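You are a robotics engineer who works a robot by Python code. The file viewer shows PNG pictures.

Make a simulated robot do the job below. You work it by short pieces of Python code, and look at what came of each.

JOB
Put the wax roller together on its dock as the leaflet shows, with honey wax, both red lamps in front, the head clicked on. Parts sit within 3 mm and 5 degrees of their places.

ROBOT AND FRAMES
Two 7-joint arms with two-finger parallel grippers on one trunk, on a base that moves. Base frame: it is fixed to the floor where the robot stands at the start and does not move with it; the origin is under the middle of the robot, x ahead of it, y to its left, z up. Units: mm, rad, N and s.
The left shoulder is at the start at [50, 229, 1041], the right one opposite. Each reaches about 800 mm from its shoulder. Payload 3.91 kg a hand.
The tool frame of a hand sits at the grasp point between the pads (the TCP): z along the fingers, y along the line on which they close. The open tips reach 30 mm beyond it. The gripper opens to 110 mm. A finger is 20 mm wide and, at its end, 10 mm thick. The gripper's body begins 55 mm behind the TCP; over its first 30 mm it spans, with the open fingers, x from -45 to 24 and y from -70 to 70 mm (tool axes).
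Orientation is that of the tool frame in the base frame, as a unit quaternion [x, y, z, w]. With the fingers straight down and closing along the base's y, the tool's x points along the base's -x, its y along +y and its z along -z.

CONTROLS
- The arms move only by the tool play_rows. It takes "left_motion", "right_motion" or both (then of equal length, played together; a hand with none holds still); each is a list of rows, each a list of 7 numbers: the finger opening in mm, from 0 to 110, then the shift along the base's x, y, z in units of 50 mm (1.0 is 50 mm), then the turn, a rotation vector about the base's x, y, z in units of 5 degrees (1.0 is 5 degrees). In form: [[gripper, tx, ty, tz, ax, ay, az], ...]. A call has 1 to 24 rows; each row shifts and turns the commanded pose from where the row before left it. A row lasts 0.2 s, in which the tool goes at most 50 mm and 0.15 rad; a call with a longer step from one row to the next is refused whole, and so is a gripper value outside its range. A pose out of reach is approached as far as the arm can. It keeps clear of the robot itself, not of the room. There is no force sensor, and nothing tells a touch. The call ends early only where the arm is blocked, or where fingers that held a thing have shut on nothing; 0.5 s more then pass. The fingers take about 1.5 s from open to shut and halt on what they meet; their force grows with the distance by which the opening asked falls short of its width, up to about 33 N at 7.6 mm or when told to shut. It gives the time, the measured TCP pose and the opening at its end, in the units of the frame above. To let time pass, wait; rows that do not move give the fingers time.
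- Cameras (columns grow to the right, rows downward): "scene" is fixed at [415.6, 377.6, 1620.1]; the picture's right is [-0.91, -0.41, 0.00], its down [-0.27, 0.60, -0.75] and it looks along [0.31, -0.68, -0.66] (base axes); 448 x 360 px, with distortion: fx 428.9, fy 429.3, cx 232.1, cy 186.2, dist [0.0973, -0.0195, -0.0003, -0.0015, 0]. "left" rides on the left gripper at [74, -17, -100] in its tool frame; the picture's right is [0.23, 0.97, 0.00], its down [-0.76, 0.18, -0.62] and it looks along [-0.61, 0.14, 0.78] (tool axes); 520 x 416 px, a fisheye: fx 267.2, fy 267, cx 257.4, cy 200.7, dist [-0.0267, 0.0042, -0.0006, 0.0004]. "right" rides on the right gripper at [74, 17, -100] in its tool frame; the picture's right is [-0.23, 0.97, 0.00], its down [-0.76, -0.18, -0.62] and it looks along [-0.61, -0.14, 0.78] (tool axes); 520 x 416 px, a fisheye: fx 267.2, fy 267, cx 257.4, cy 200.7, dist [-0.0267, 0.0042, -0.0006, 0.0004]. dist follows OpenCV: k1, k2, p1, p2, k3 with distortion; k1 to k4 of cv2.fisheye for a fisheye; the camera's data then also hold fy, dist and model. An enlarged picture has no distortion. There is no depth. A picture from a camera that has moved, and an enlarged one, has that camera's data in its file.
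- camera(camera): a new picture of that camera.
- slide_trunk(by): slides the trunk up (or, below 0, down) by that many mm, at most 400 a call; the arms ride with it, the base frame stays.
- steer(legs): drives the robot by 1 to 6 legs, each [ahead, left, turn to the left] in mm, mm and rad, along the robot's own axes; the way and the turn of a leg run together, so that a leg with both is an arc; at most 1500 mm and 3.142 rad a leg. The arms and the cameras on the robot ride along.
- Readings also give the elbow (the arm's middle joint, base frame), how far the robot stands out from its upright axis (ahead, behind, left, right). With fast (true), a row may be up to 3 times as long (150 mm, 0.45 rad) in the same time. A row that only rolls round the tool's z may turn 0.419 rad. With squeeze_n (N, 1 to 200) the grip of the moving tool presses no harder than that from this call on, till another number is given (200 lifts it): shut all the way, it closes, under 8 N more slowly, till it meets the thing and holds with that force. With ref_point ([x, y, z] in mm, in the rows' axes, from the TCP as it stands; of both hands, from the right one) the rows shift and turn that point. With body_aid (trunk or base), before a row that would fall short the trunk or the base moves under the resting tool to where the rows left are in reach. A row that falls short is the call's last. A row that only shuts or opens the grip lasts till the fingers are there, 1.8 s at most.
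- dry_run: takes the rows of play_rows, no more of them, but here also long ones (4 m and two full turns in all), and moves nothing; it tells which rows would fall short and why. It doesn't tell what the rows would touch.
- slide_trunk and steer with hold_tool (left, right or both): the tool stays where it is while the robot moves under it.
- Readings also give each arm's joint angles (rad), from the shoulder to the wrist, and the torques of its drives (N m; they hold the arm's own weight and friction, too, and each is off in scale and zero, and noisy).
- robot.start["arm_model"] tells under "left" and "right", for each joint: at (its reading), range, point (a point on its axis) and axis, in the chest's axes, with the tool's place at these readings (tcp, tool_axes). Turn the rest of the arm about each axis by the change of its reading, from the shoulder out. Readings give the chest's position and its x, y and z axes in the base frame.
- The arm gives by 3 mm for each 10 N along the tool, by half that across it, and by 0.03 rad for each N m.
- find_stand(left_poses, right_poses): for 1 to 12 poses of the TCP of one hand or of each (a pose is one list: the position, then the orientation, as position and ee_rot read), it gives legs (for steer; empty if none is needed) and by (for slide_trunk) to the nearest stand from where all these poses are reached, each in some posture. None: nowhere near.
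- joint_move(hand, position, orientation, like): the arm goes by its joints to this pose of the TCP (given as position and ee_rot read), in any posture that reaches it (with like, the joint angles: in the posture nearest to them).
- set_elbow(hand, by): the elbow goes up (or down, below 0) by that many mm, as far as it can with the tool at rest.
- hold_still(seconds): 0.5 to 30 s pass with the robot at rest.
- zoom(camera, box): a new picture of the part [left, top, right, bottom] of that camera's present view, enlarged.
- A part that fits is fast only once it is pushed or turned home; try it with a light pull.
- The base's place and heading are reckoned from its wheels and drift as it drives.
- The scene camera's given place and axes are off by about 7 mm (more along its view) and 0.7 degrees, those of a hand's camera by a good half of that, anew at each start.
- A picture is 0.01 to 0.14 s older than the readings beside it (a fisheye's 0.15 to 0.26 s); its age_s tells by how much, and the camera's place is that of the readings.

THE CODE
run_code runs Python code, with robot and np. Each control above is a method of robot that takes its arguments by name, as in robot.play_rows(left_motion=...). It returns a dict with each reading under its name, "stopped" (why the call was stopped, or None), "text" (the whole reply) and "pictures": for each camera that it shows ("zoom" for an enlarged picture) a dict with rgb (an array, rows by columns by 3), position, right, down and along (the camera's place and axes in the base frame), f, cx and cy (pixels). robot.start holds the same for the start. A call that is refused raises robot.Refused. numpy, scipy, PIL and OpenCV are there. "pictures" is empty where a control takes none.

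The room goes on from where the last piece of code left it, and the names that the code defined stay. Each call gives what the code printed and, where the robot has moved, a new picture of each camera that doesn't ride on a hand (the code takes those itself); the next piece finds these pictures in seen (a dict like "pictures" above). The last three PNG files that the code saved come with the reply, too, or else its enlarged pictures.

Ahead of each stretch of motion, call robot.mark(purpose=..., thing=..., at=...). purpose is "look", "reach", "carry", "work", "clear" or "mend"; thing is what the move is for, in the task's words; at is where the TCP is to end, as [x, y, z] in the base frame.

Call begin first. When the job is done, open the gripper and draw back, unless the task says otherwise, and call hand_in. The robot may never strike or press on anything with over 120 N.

Request:
begin()

```text
The code runs in /workdir/runs/start0.
clock: 0.0
left_position: [350.1, -40.5, 1144.1]
left_ee_rot: [0.0, 1.0, -0.001, 0.0]
left_opening: 110.1
left_joint angles: [2.079, 0.052, -1.208, 1.368, -1.103, 2.011, -1.625]
left_joint torques: [11.91, 2.7, 4.67, -2.01, -0.01, 0.0, 0.0]
left_elbow: [317.4, 225.7, 1197.5]
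right_position: [316.1, -360.7, 1109.9]
right_ee_rot: [0.0, 1.0, 0.0, 0.0]
right_opening: 109.9
right_joint angles: [-0.014, 2.058, 0.574, 1.873, -0.908, 1.885, -2.583]
right_joint torques: [4.78, 8.16, 4.33, -2.33, -0.07, 0.0, 0.0]
right_elbow: [67.8, -495.4, 1199.0]
trunk travel left (down, up): [-261.0, 242.0]
robot x, y, heading: [-3.9, -1.0, 0.003]
stands out: [397.0, 295.0, 295.0, 570.0]
chest position: [-0.6, -0.4, 1041.8]
chest axes: [[1.0, 0.0, 0.0], [0.0, 1.0, 0.0], [0.0, 0.0, 1.0]]
at 0 s; pictures: scene
```

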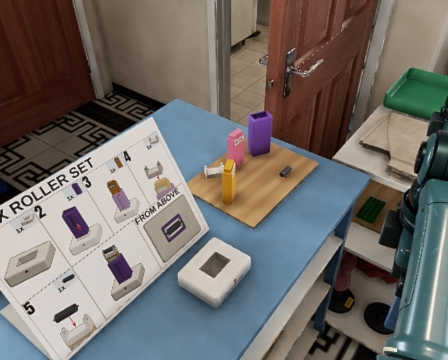

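```python
from PIL import Image
print(robot.start.keys())
print(robot.start['text'])
print(robot.start['arm_model'])
def save(p,name,s=1):
    im=Image.fromarray(np.asarray(p['rgb']).astype(np.uint8))
    if s!=1: im=im.resize((int(im.width*s),int(im.height*s)),Image.LANCZOS)
    im.save(name)
def show(p):
    print({k:(v if k!='rgb' else v.shape) for k,v in p.items()})
show(robot.start['pictures']['scene'])
z1=robot.zoom(camera='scene',box=[0,110,230,360])['pictures']['zoom'];show(z1)
z2=robot.zoom(camera='scene',box=[180,100,330,230])['pictures']['zoom'];show(z2)
z3=robot.zoom(camera='scene',box=[165,225,270,315])['pictures']['zoom'];show(z3)
```

```text
dict_keys(['stopped', 'text', 'clock', 'left_position', 'left_ee_rot', 'left_opening', 'left_joint angles', 'left_joint torques', 'left_elbow', 'right_position', 'right_ee_rot', 'right_opening', 'right_joint angles', 'right_joint torques', 'right_elbow', 'trunk travel left (down, up)', 'robot x, y, heading', 'stands out', 'chest position', 'chest axes', 'pictures', 'arm_model'])
clock: 0.0
left_position: [350.1, -40.5, 1144.1]
left_ee_rot: [0.0, 1.0, -0.001, 0.0]
left_opening: 110.1
left_joint angles: [2.079, 0.052, -1.208, 1.368, -1.103, 2.011, -1.625]
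left_joint torques: [11.91, 2.7, 4.67, -2.01, -0.01, 0.0, 0.0]
left_elbow: [317.4, 225.7, 1197.5]
right_position: [316.1, -360.7, 1109.9]
right_ee_rot: [0.0, 1.0, 0.0, 0.0]
right_opening: 109.9
right_joint angles: [-0.014, 2.058, 0.574, 1.873, -0.908, 1.885, -2.583]
right_joint torques: [4.78, 8.16, 4.33, -2.33, -0.07, 0.0, 0.0]
right_elbow: [67.8, -495.4, 1199.0]
trunk travel left (down, up): [-261.0, 242.0]
robot x, y, heading: [-3.9, -1.0, 0.003]
stands out: [397.0, 295.0, 295.0, 570.0]
chest position: [-0.6, -0.4, 1041.8]
chest axes: [[1.0, 0.0, 0.0], [0.0, 1.0, 0.0], [0.0, 0.0, 1.0]]
{'left': {'at': [2.07834, 0.05219, -1.20742, 1.36781, -1.10322, 2.00992, -1.62438], 'range': [[-1.15192, 2.96706], [-0.40143, 2.56563], [-2.56563, 2.56563], [0.03491, 2.51327], [-2.86234, 2.86234], [-2.00713, 2.00713], [-3.00197, 3.00197]], 'point': [[50.0, 164.6, 0.0], [50.0, 229.0, 0.0], [131.2, 233.8, 45.1], [318.0, 226.5, 157.1], [340.2, 144.5, 206.1], [350.1, -39.9, 292.9], [350.1, -39.9, 237.9]], 'axis': [[0.0, -1.0, 0.0], [-0.486, 0.0, 0.874], [-0.8728, -0.0521, -0.4853], [0.4704, -0.3549, -0.8079], [-0.0485, 0.9038, -0.4252], [0.9986, 0.0536, 0.0], [-0.0001, 0.0001, 1.0]], 'slides': [False, False, False, False, False, False, False], 'tcp': [350.2, -39.9, 102.9], 'tool_axes': [[-1.0, -0.0001, -0.0001], [-0.0001, 1.0, -0.0001], [0.0001, -0.0001, -1.0]]}, 'right': {'at': [-0.01326, 2.05705, 0.57352, 1.87187, -0.90827, 1.88496, -2.58291], 'range': [[-1.15192, 2.96706], [-0.40143, 2.56563], [-2.56563, 2.56563], [0.03491, 2.51327], [-2.86234, 2.86234], [-2.00713, 2.00713], [-3.00197, 3.00197]], 'point': [[50.0, -164.6, 0.0], [50.0, -229.0, 0.0], [50.6, -311.2, 43.5], [68.8, -498.0, 154.2], [151.4, -465.0, 195.6], [315.9, -362.1, 258.6], [315.9, -362.1, 203.6]], 'axis': [[0.0, -1.0, 0.0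], [-0.9999, 0.0, 0.0133], [0.0062, -0.8841, 0.4673], [-0.5326, 0.3926, 0.7498], [0.8064, 0.5043, 0.3088], [-0.5302, 0.8479, -0.0003], [-0.0001, -0.0004, -1.0]], 'slides': [False, False, False, False, False, False, False], 'tcp': [315.9, -362.2, 68.6], 'tool_axes': [[-1.0, -0.0001, 0.0001], [-0.0001, 1.0, -0.0004], [-0.0001, -0.0004, -1.0]]}}
{'position': array([ 415.6,  377.6, 1620.1]), 'right': array([-0.9116, -0.4112,  0.    ]), 'down': array([-0.2728,  0.6048, -0.7482]), 'along': array([ 0.3076, -0.682 , -0.6635]), 'f': 428.9, 'cx': 232.1, 'cy': 186.2, 'fy': 429.3, 'dist': array([ 0.0973, -0.0195, -0.0003, -0.0015,  0.    ]), 'model': 'radial', 'age_s': 0.089, 'rgb': (360, 448, 3)}
{'position': array([ 415.6,  377.6, 1620.1]), 'right': array([-0.9116, -0.4112,  0.    ]), 'down': array([-0.2728,  0.6048, -0.7482]), 'along': array([ 0.3076, -0.682 , -0.6635]), 'f': 622.2, 'cx': 331.9, 'cy': 110.1, 'age_s': 0.089, 'rgb': (358, 448, 3)}
{'position': array([ 415.6,  377.6, 1620.1]), 'right': array([-0.9116, -0.4112,  0.    ]), 'down': array([-0.2728,  0.6048, -0.7482]), 'along': array([ 0.3076, -0.682 , -0.6635]), 'f': 1187.4, 'cx': 160.9, 'cy': 237.3, 'age_s': 0.089, 'rgb': (358, 448, 3)}
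{'position': array([ 415.6,  377.6, 1620.1]), 'right': array([-0.9116, -0.4112,  0.    ]), 'down': array([-0.2728,  0.6048, -0.7482]), 'along': array([ 0.3076, -0.682 , -0.6635]), 'f': 1728.7, 'cx': 282.4, 'cy': -155.9, 'age_s': 0.089, 'rgb': (358, 448, 3)}
at 0 s; pictures: 002_zoom.png, 003_zoom.png, 004_zoom.png
```

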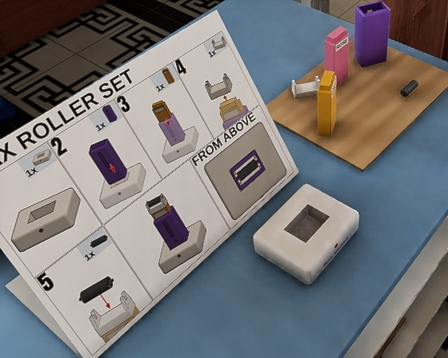

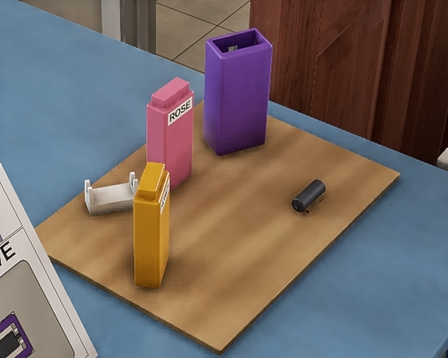

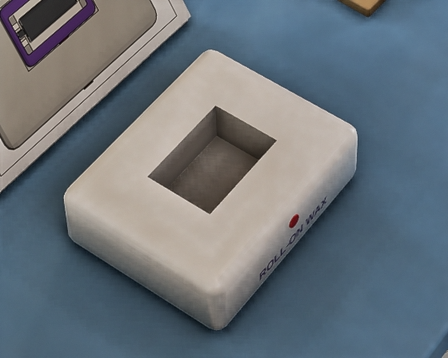

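```python
def zm(box,cam='scene'):
    return robot.zoom(camera=cam,box=box)['pictures']['zoom']
def mont(ps,name,cols=2,s=1.5):
    ims=[Image.fromarray(np.asarray(p['rgb'] if isinstance(p,dict) else p).astype(np.uint8)) for p in ps]
    ims=[im.resize((int(im.width*s),int(im.height*s)),Image.LANCZOS) for im in ims]
    w=max(i.width for i in ims);h=max(i.height for i in ims)
    rows=(len(ims)+cols-1)//cols
    M=Image.new('RGB',(w*cols,h*rows))
    for k,i in enumerate(ims): M.paste(i,((k%cols)*w,(k//cols)*h))
    M.save(name)
L=[zm(b) for b in ([0,205,75,295],[35,175,115,265],[90,150,155,235],[125,125,190,205])]
mont(L,'a.png')
L2=[zm(b) for b in ([20,265,110,360],[85,230,165,310],[130,185,205,270],[0,140,130,230])]
mont(L2,'b.png')
```

```text
at 0 s; pictures: a.png, b.png
```

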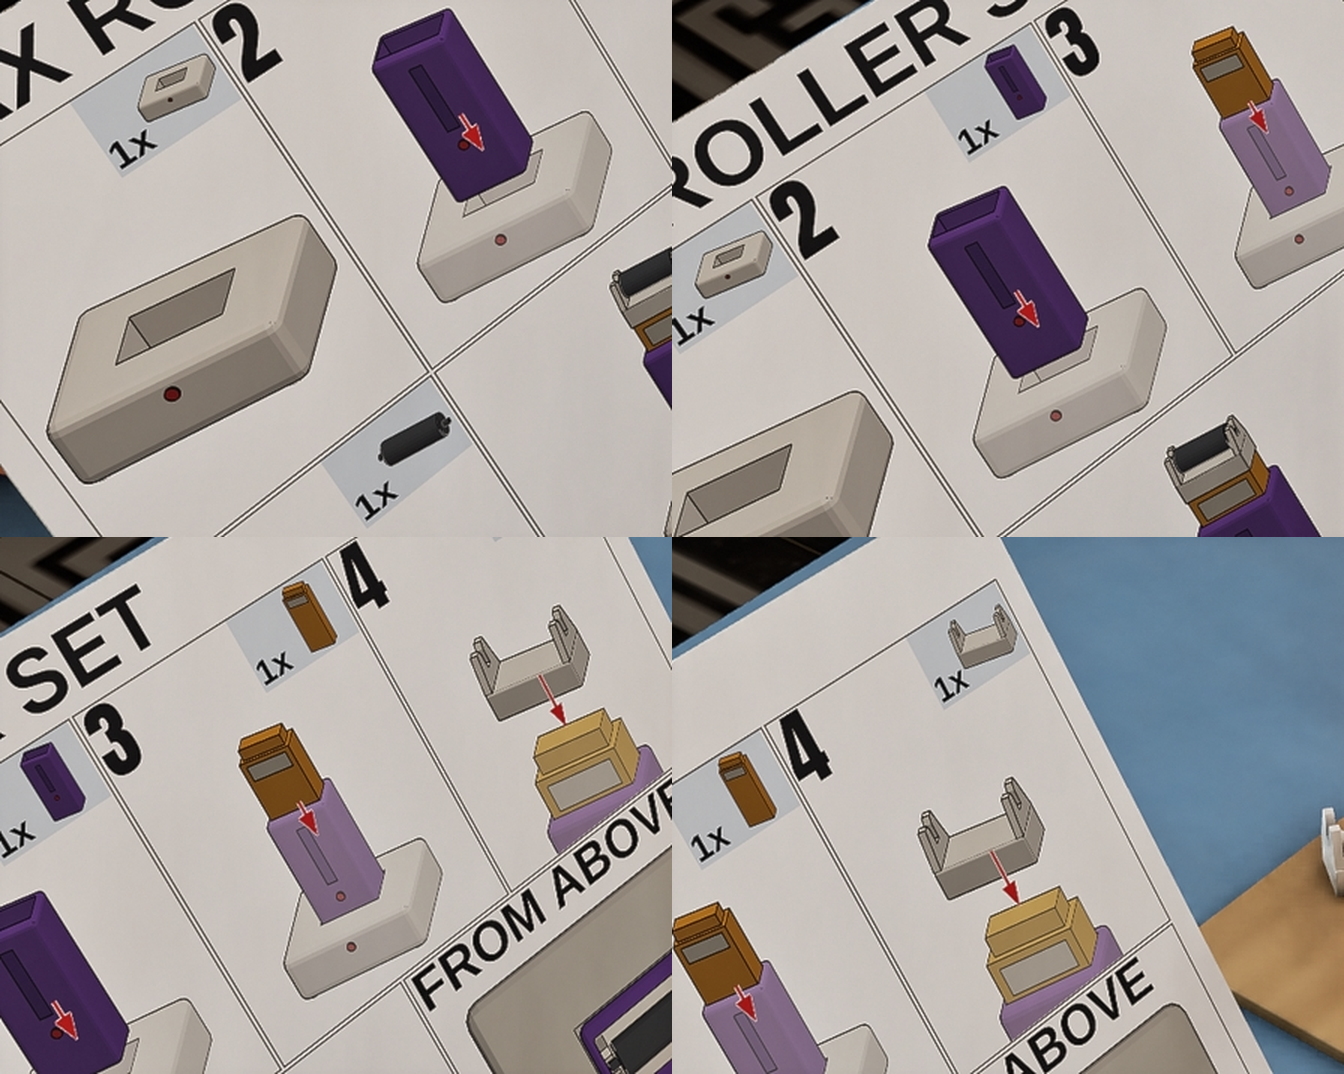

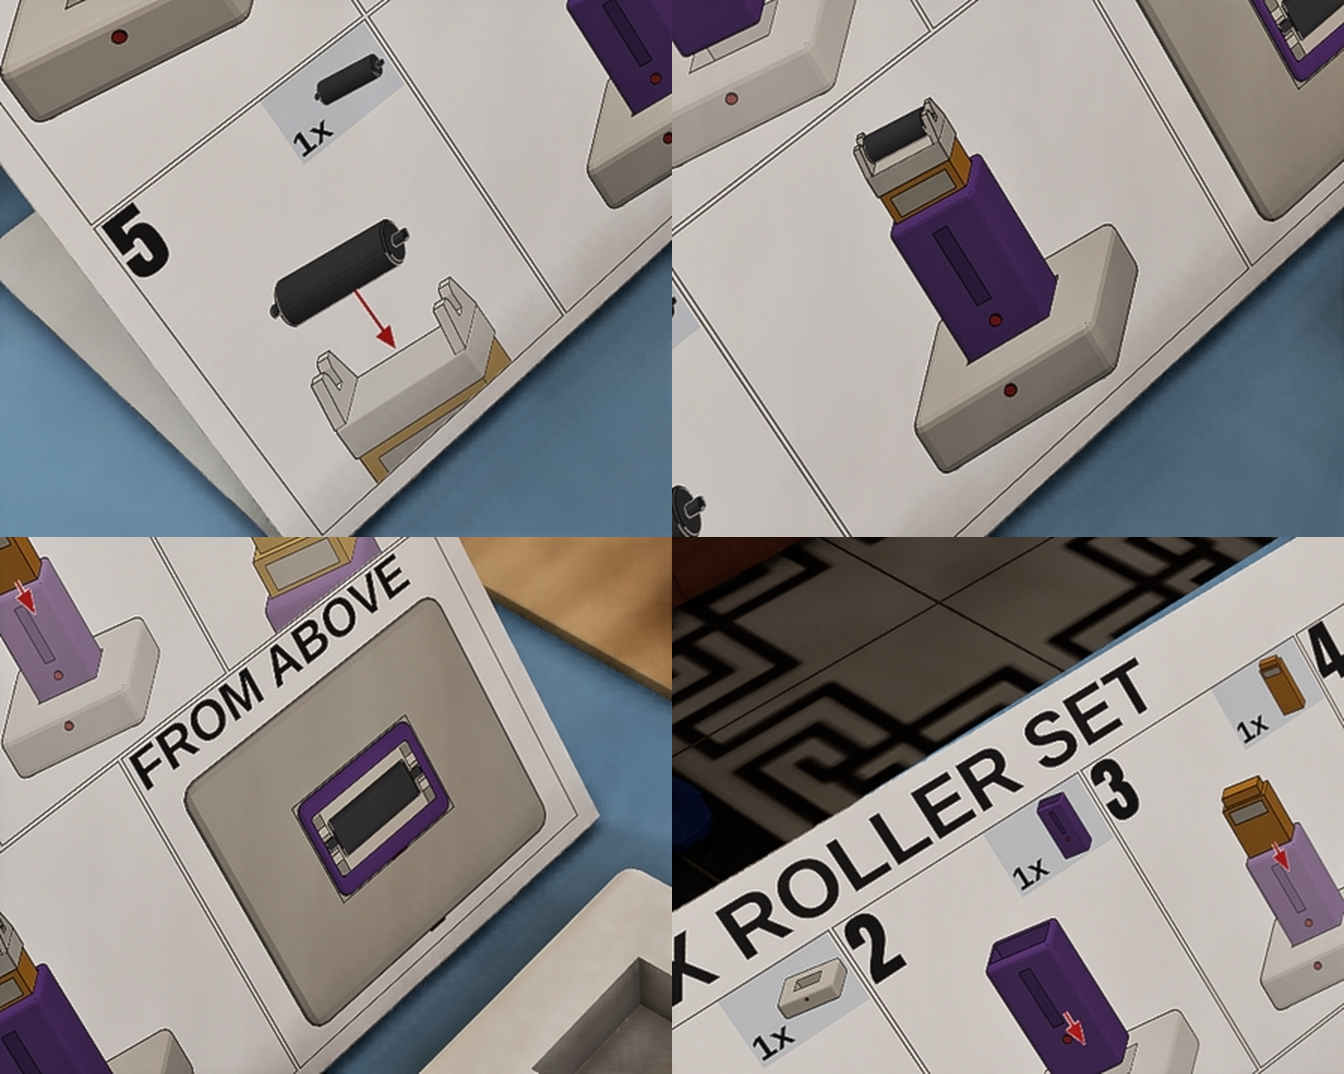

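```python
P=[zm(b) for b in ([225,102,300,162],[195,150,270,210],[255,145,320,195],[210,118,270,175])]
mont(P,'a.png')
cl=robot.camera(camera='left')['pictures']['left'];cr=robot.camera(camera='right')['pictures']['right']
show(cl);show(cr)
mont([cl,cr],'b.png',s=1.5)
```

```text
{'position': array([ 275.6,  -58.5, 1244.8]), 'right': array([-2.275e-01,  9.738e-01,  4.000e-04]), 'down': array([0.7624, 0.1778, 0.6222]), 'along': array([ 0.6059,  0.1418, -0.7828]), 'f': 267.2, 'cx': 257.4, 'cy': 200.7, 'fy': 267.0, 'dist': array([-0.0267,  0.0042, -0.0006,  0.0004]), 'model': 'fisheye', 'age_s': 0.196, 'rgb': (416, 520, 3)}
{'position': array([ 242.8, -344.8, 1210.6]), 'right': array([2.260e-01, 9.742e-01, 3.000e-04]), 'down': array([ 0.7614, -0.1768,  0.6238]), 'along': array([ 0.6077, -0.1407, -0.7816]), 'f': 267.2, 'cx': 257.4, 'cy': 200.7, 'fy': 267.0, 'dist': array([-0.0267,  0.0042, -0.0006,  0.0004]), 'model': 'fisheye', 'age_s': 0.213, 'rgb': (416, 520, 3)}
at 0 s; pictures: a.png, b.png
```

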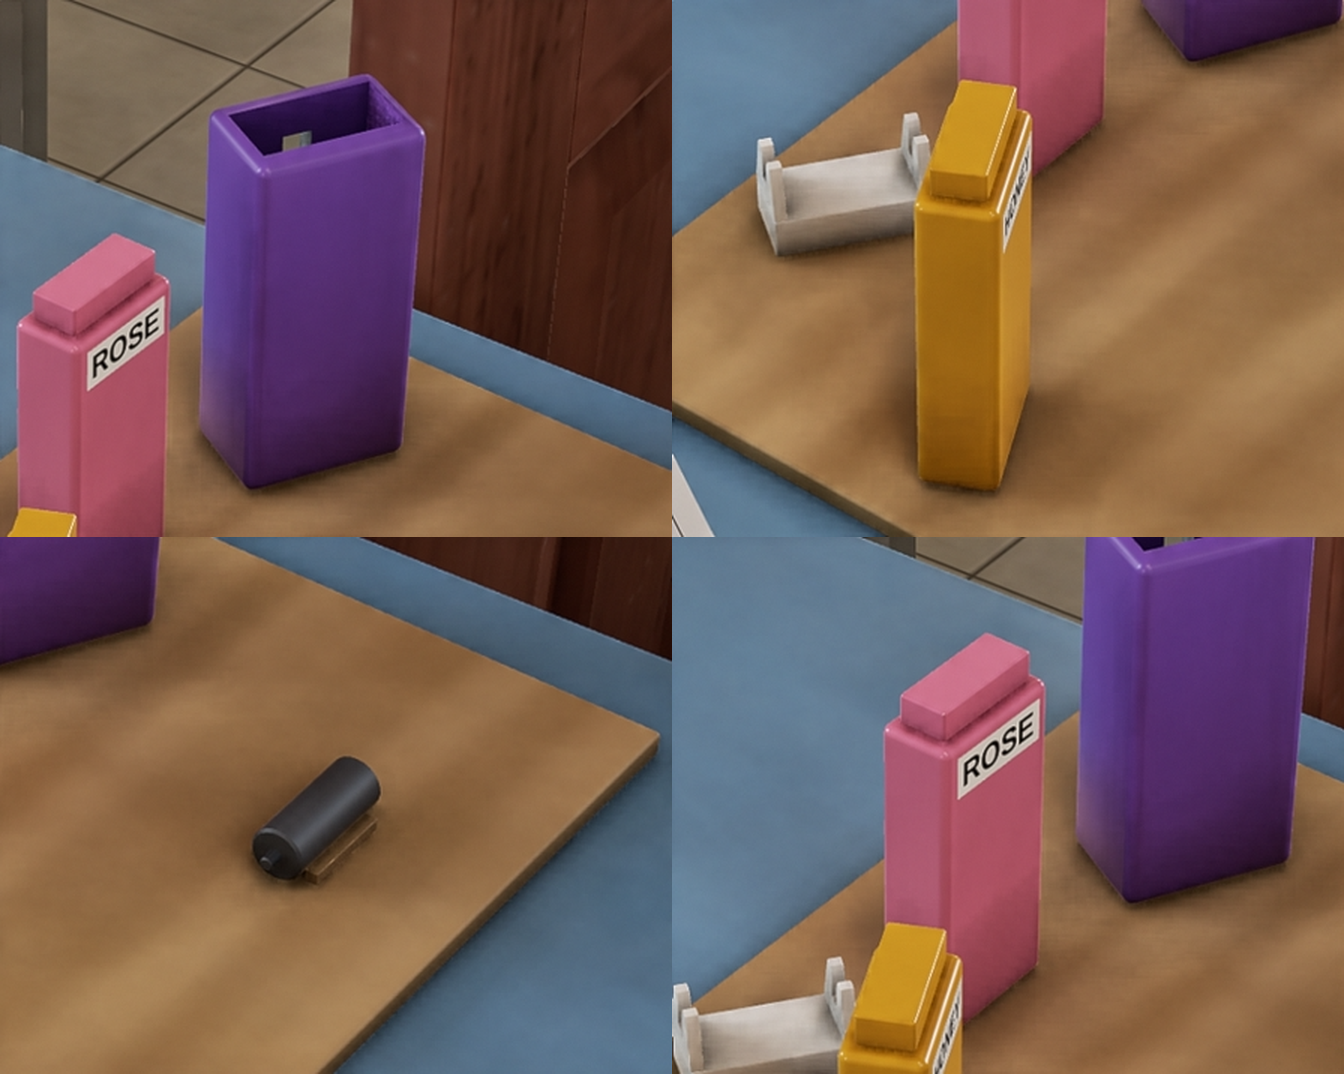

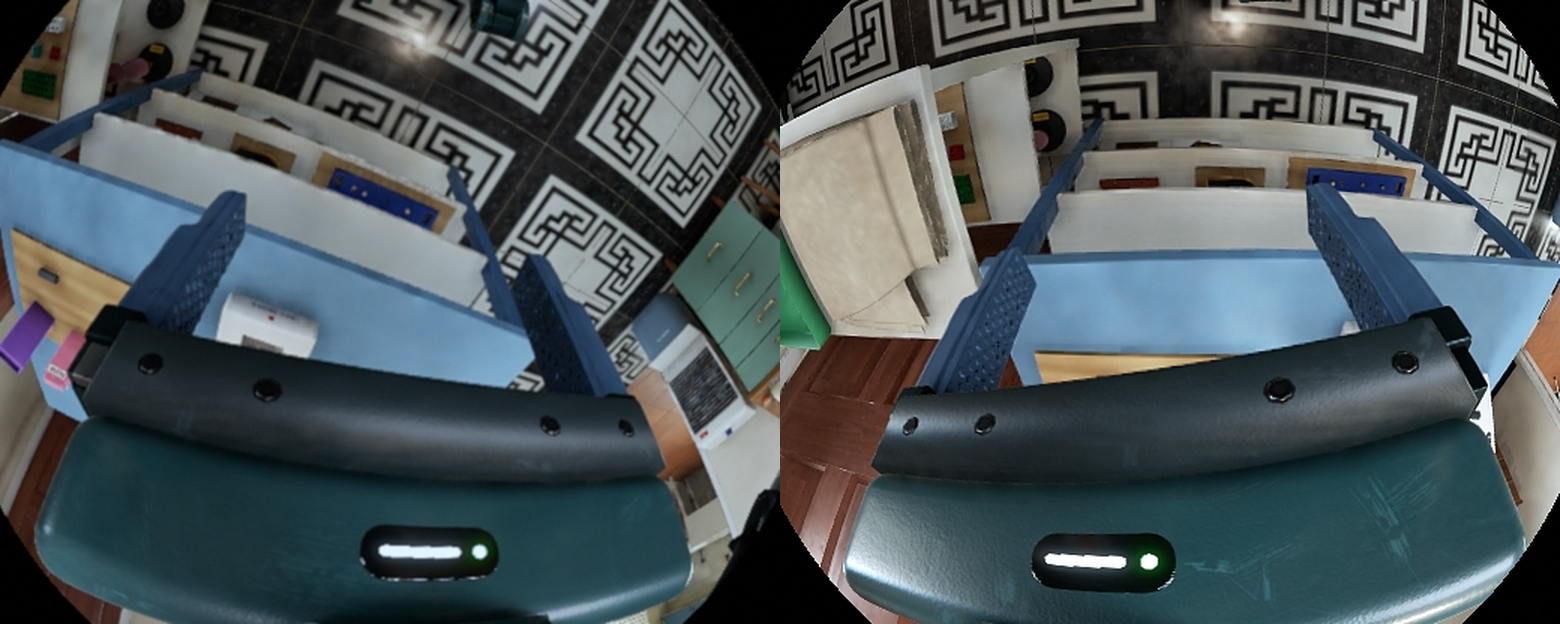

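```python
import cv2
from scipy.spatial.transform import Rotation as Rot
from scipy.optimize import least_squares
np.set_printoptions(precision=2,suppress=True,linewidth=150)
def Rc(p):
    R=np.array([p['right'],p['down'],p['along']],float)
    u,s,vt=np.linalg.svd(R);return u@vt
def ray(p,uv):
    uv=np.array(uv,float).reshape(-1,1,2)
    K=np.array([[p['f'],0,p['cx']],[0,p.get('fy',p['f']),p['cy']],[0,0,1]])
    m=p.get('model')
    if m=='fisheye': n=cv2.fisheye.undistortPoints(uv,K,np.array(p['dist'],float))
    elif m=='radial': n=cv2.undistortPoints(uv,K,np.array(p['dist'],float))
    else: n=cv2.undistortPoints(uv,K,None)
    n=n.reshape(-1,2);d=np.c_[n,np.ones(len(n))]@Rc(p)
    d/=np.linalg.norm(d,axis=1)[:,None]
    return d
def proj(p,X):
    X=np.array(X,float).reshape(-1,3);c=(X-p['position'])@Rc(p).T
    K=np.array([[p['f'],0,p['cx']],[0,p.get('fy',p['f']),p['cy']],[0,0,1]])
    m=p.get('model')
    if m=='fisheye':
        r=np.hypot(c[:,0],c[:,1]);th=np.arctan2(r,c[:,2]);k=p['dist']
        td=th*(1+k[0]*th**2+k[1]*th**4+k[2]*th**6+k[3]*th**8)
        return np.c_[K[0,0]*td*c[:,0]/r+K[0,2],K[1,1]*td*c[:,1]/r+K[1,2]]
    uv,_=cv2.projectPoints(c.reshape(-1,1,3),np.zeros(3),np.zeros(3),K,np.array(p['dist'],float) if m=='radial' else None)
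    return uv.reshape(-1,2)
def onz(p,uv,z):
    d=ray(p,uv);t=(z-p['position'][2])/d[:,2];return p['position']+d*t[:,None]
def tri(obs):
    A=np.zeros((3,3));b=np.zeros(3);Ms=[]
    for p,uv in obs:
        d=ray(p,uv)[0];M=np.eye(3)-np.outer(d,d);A+=M;b+=M@p['position'];Ms.append((M,p['position']))
    X=np.linalg.solve(A,b)
    return X,np.array([np.linalg.norm(M@(X-o)) for M,o in Ms])
lz1=zm([135,180,225,252],'left');lz2=zm([0,140,100,265],'left');rz1=zm([130,150,250,270],'right');rz2=zm([350,150,520,270],'right')
for p in (lz1,lz2,rz1,rz2): show(p)
mont([lz1,lz2,rz1,rz2],'a.png',s=1.5)
```

```text
{'position': array([ 275.6,  -58.5, 1244.8]), 'right': array([-0.23,  0.97,  0.  ]), 'down': array([0.76, 0.18, 0.62]), 'along': array([ 0.61,  0.14, -0.78]), 'f': 1362.2, 'cx': 686.2, 'cy': 173.3, 'age_s': 0.196, 'rgb': (520, 520, 3)}
{'position': array([ 275.6,  -58.5, 1244.8]), 'right': array([-0.23,  0.97,  0.  ]), 'down': array([0.76, 0.18, 0.62]), 'along': array([ 0.61,  0.14, -0.78]), 'f': 582.9, 'cx': 913.7, 'cy': 253.0, 'age_s': 0.196, 'rgb': (520, 520, 3)}
{'position': array([ 242.8, -344.8, 1210.6]), 'right': array([0.23, 0.97, 0.  ]), 'down': array([ 0.76, -0.18,  0.62]), 'along': array([ 0.61, -0.14, -0.78]), 'f': 1026.0, 'cx': 548.3, 'cy': 218.3, 'age_s': 0.213, 'rgb': (520, 520, 3)}
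{'position': array([ 242.8, -344.8, 1210.6]), 'right': array([0.23, 0.97, 0.  ]), 'down': array([ 0.76, -0.18,  0.62]), 'along': array([ 0.61, -0.14, -0.78]), 'f': 402.8, 'cx': -146.1, 'cy': 234.7, 'age_s': 0.213, 'rgb': (520, 520, 3)}
at 0 s; pictures: a.png
```

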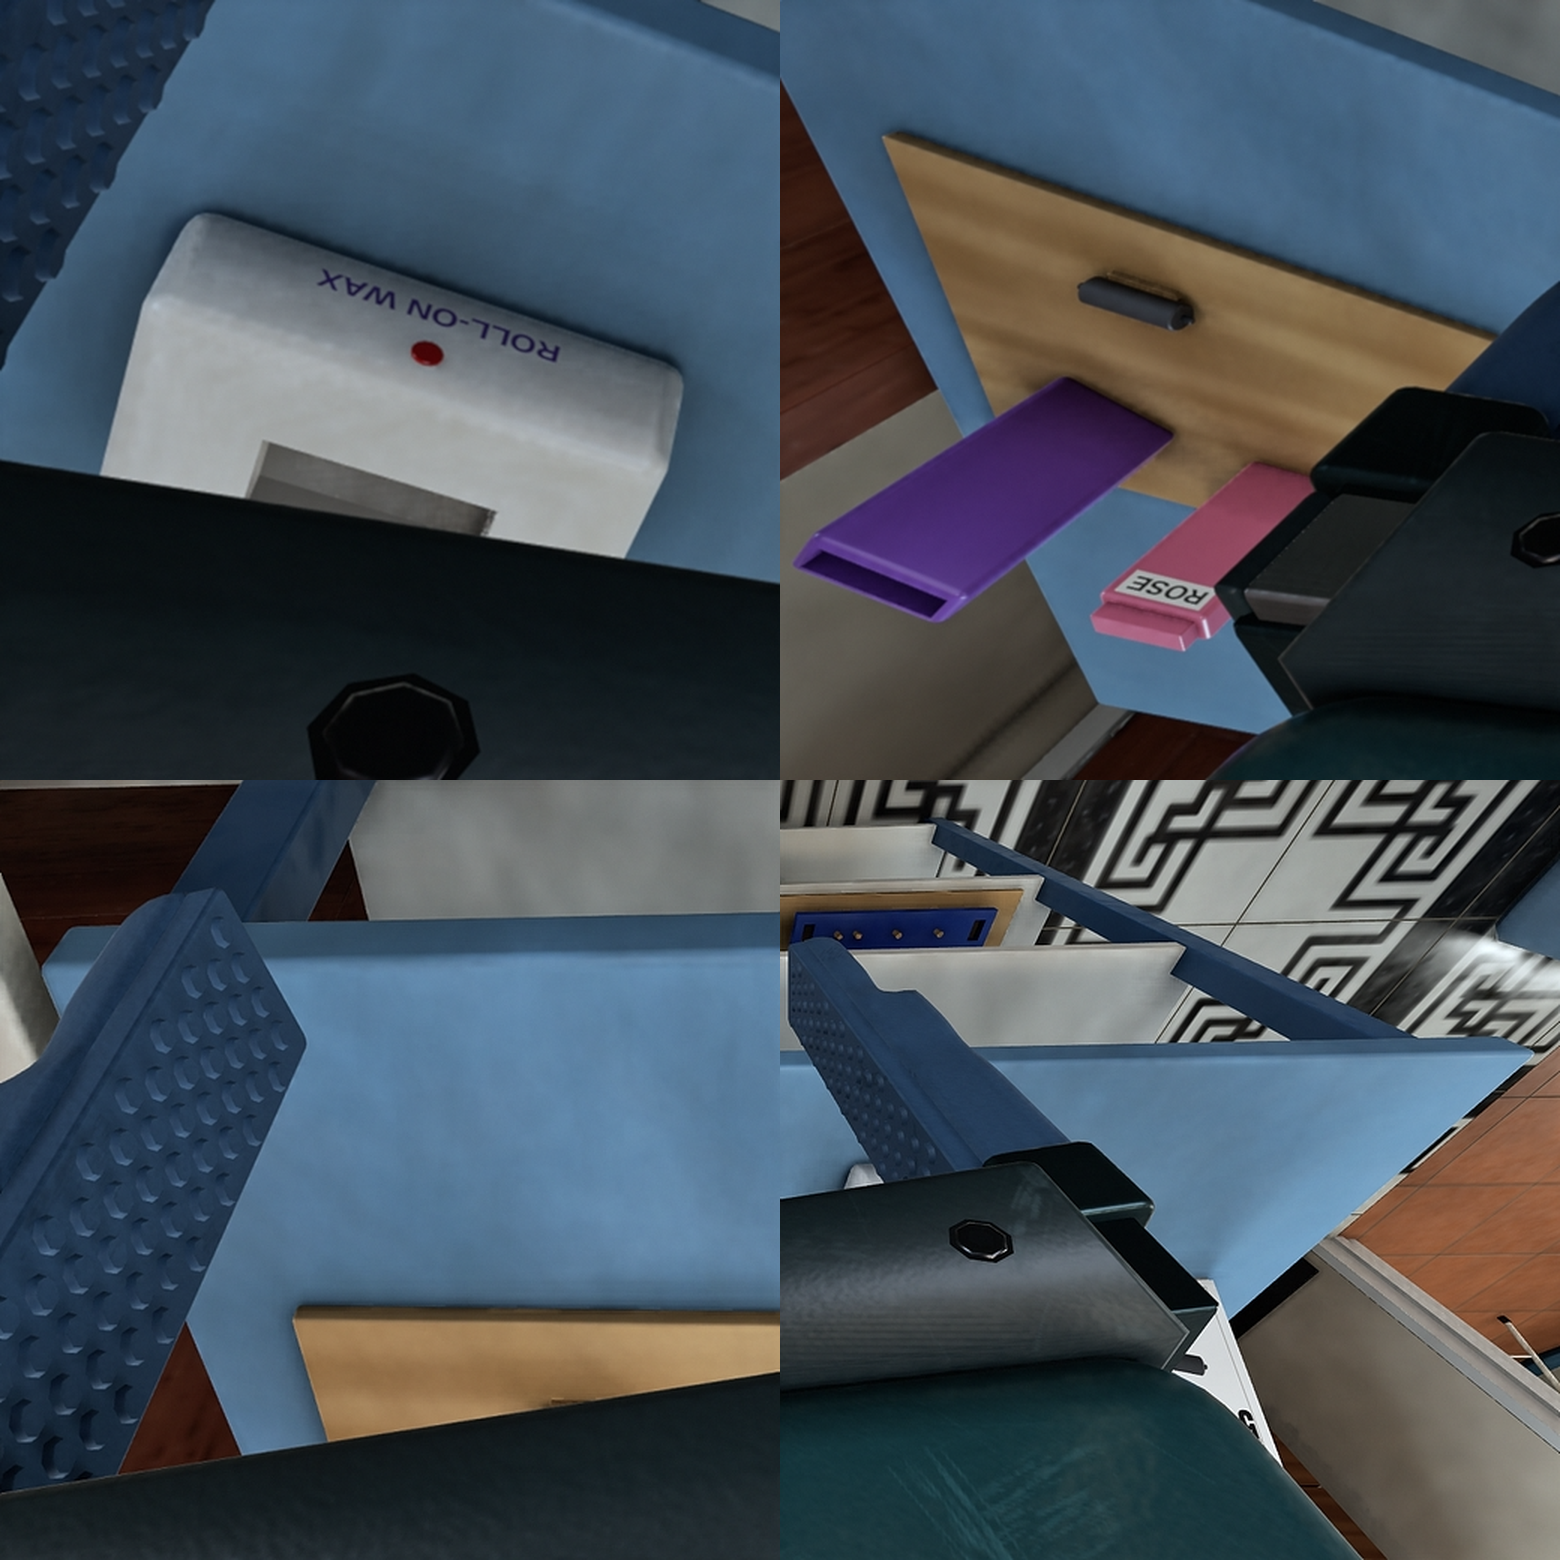

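```python
def u(x,y,s=1.5,ox=0,oy=0): return ((x-ox+.5)/s-.5,(y-oy+.5)/s-.5)
print('lamp',tri([(z3,(294,221)),(lz1,u(427,353))]))
print('hole n-',tri([(z3,(276,140)),(lz1,u(263,441))]))
print('hole n+',tri([(z3,(209,213)),(lz1,u(496,511))]))
print('board',tri([(P[2],u(658,734,oy=537)),(lz2,u(883,137,ox=780)),(rz1,u(294,1318,oy=780))]))
print('board',tri([(P[2],u(658,734,oy=537)),(lz2,u(883,137,ox=780))]))
print('board',tri([(P[2],u(658,734,oy=537)),(rz1,u(294,1318,oy=780))]))
# heater inner top corners
print('h1',tri([(P[0],u(264,156)),(lz2,u(947,600,ox=780))]))
print('h2',tri([(P[0],u(404,121)),(lz2,u(822,548,ox=780))]))
print('h3',tri([(P[0],u(369,83)),(lz2,u(804,566,ox=780))]))
print('h4',tri([(P[0],u(228,116)),(lz2,u(932,617,ox=780))]))
print('roller pin',tri([(P[2],u(266,862,oy=537)),(lz2,u(1192,319,ox=780))]))
```

```text
lamp (array([ 637.25, -129.32,  860.38]), array([1.2, 1.2]))
hole n- (array([ 664.3 , -165.6 ,  873.05]), array([1.19, 1.19]))
hole n+ (array([ 676.23, -107.09,  873.05]), array([1.25, 1.25]))
board (array([ 585.86, -617.59,  838.04]), array([4.76, 3.1 , 4.68]))
board (array([ 592.5 , -636.52,  826.61]), array([0.53, 0.53]))
board (array([ 587.55, -617.2 ,  837.29]), array([4.43, 4.43]))
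h1 (array([ 780.22, -582.81,  960.32]), array([0.18, 0.18]))
h2 (array([ 747.42, -619.27,  960.11]), array([0.69, 0.69]))
h3 (array([ 765.93, -637.42,  959.63]), array([0.22, 0.22]))
h4 (array([ 799.55, -600.06,  959.97]), array([0.24, 0.24]))
roller pin (array([ 671.71, -522.64,  837.79]), array([1.34, 1.34]))
at 0 s; pictures: none, as the robot has not moved
```

```python
S0=robot.start['pictures']['scene']
zt=823;zb=828
print('table corners',onz(S0,[(370,177),(177,99),(247,353)],zt))
print('board',onz(z2,[(399,174),(221,349),(35,229)],zb))
print('heater foot',onz(P[0],[u(252,490),u(402,447),u(201,432)],zb))
print('honey foot',onz(P[1],[u(920,483,ox=672),u(999,490,ox=672),u(1028,398,ox=672)],zb))
print('rose foot',onz(P[3],[u(1040,964,ox=672,oy=537),u(965,1022,ox=672,oy=537)],zb))
print('head foot',onz(P[1],[u(778,255,ox=672),u(757,217,ox=672),u(915,232,ox=672)],zb))
print('dock hole',onz(z3,[(217,106),(276,140),(209,213),(148,176)],873))
for z in (940,950,960): print('honey top',z,onz(P[1],[u(960,81,ox=672),u(1016,85,ox=672),u(993,174,ox=672),u(931,169,ox=672)],z))
print('leaflet foot',onz(S0,[(209,230),(80,355)],zt))
for z in (1000,1050,1100): print('leaflet top',z,onz(S0,[(153,117),(0,199)],z))
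print('shelf',onz(S0,[(333,157),(400,189),(385,107)],zt))
def topview(p,z,xr,yr,res=1.0):
    xs=np.arange(xr[1],xr[0],-res);ys=np.arange(yr[1],yr[0],-res)
    X,Y=np.meshgrid(xs,ys,indexing='ij')
    uv=proj(p,np.c_[X.ravel(),Y.ravel(),np.full(X.size,z)]).reshape(*X.shape,2).astype(np.float32)
    return cv2.remap(np.asarray(p['rgb']).astype(np.uint8),uv[...,0],uv[...,1],cv2.INTER_CUBIC)
Image.fromarray(topview(S0,zt,(200,1300),(-1100,300),1.5)).save('a.png')
mont([zm([300,60,448,360]),zm([0,30,200,300],'right')],'b.png',s=1.5)
```

```text
table corners [[ 443.59 -639.    823.  ]
 [1160.74 -791.6   823.  ]
 [ 559.54  -11.88  823.  ]]
board [[ 592.64 -634.37  828.  ]
 [ 670.13 -319.58  828.  ]
 [ 904.37 -395.71  828.  ]]
heater foot [[ 780.05 -584.03  828.  ]
 [ 742.52 -627.2   828.  ]
 [ 808.22 -606.89  828.  ]]
honey foot [[ 776.4  -361.67  828.  ]
 [ 753.81 -368.59  828.  ]
 [ 762.33 -408.82  828.  ]]
rose foot [[ 794.36 -543.49  828.  ]
 [ 804.14 -507.68  828.  ]]
head foot [[ 861.74 -437.31  828.  ]
 [ 876.33 -451.28  828.  ]
 [ 826.99 -465.37  828.  ]]
dock hole [[ 704.86 -175.22  873.  ]
 [ 665.06 -166.96  873.  ]
 [ 677.09 -108.42  873.  ]
 [ 717.46 -116.61  873.  ]]
honey top 940 [[ 785.71 -412.2   940.  ]
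 [ 770.3  -417.11  940.  ]
 [ 759.69 -377.77  940.  ]
 [ 776.38 -372.66  940.  ]]
honey top 950 [[ 780.27 -400.59  950.  ]
 [ 765.08 -405.43  950.  ]
 [ 754.63 -366.67  950.  ]
 [ 771.08 -361.63  950.  ]]
honey top 960 [[ 774.83 -388.98  960.  ]
 [ 759.87 -393.74  960.  ]
 [ 749.57 -355.56  960.  ]
 [ 765.77 -350.6   960.  ]]
leaflet foot [[ 769.94 -267.09  823.  ]
 [ 849.94  119.31  823.  ]]
leaflet top 1000 [[1006.76 -424.88 1000.  ]
 [1121.04  -27.74 1000.  ]]
leaflet top 1050 [[ 959.09 -360.18 1050.  ]
 [1064.16    4.94 1050.  ]]
leaflet top 1100 [[ 911.43 -295.47 1100.  ]
 [1007.28   37.63 1100.  ]]
shelf [[  562.09  -687.87   823.  ]
 [  359.99  -620.76   823.  ]
 [  470.79 -1038.19   823.  ]]
at 0 s; pictures: a.png, b.png
```

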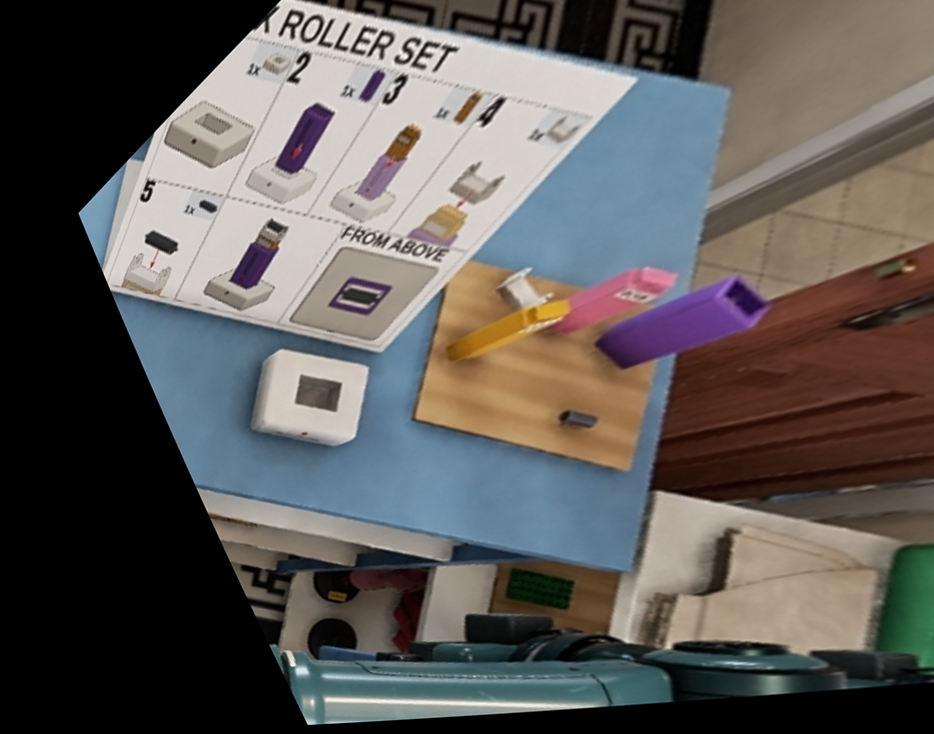

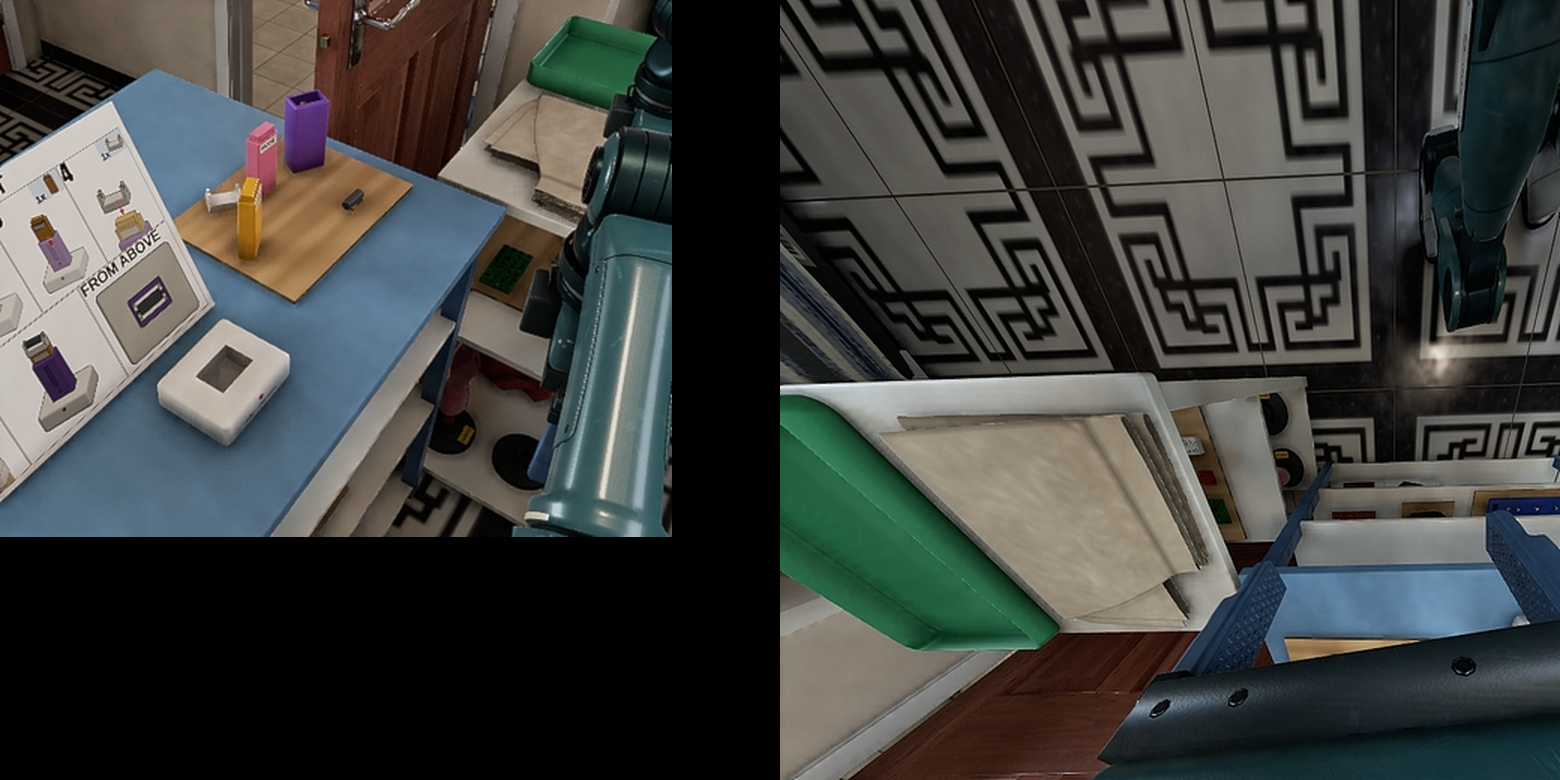

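```python
b1=zm([180,0,520,120],'right');b2=zm([200,0,460,120],'left');b3=zm([0,30,200,300],'right');b4=zm([320,130,448,300])
for p in (b1,b2,b3,b4): show(p)
mont([b1,b2,b3,b4],'a.png',s=1.5)
```

```text
{'position': array([ 242.8, -344.8, 1210.6]), 'right': array([0.23, 0.97, 0.  ]), 'down': array([ 0.76, -0.18,  0.62]), 'along': array([ 0.61, -0.14, -0.78]), 'f': 205.7, 'cx': 78.8, 'cy': 440.8, 'age_s': 0.213, 'rgb': (520, 520, 3)}
{'position': array([ 275.6,  -58.5, 1244.8]), 'right': array([-0.23,  0.97,  0.  ]), 'down': array([0.76, 0.18, 0.62]), 'along': array([ 0.61,  0.14, -0.78]), 'f': 312.8, 'cx': 87.2, 'cy': 524.0, 'age_s': 0.196, 'rgb': (520, 520, 3)}
{'position': array([ 242.8, -344.8, 1210.6]), 'right': array([0.23, 0.97, 0.  ]), 'down': array([ 0.76, -0.18,  0.62]), 'along': array([ 0.61, -0.14, -0.78]), 'f': 186.7, 'cx': 400.2, 'cy': 400.2, 'age_s': 0.213, 'rgb': (520, 520, 3)}
{'position': array([ 415.6,  377.6, 1620.1]), 'right': array([-0.91, -0.41,  0.  ]), 'down': array([-0.27,  0.6 , -0.75]), 'along': array([ 0.31, -0.68, -0.66]), 'f': 912.6, 'cx': -39.0, 'cy': 118.7, 'age_s': 0.089, 'rgb': (358, 448, 3)}
at 0 s; pictures: a.png
```

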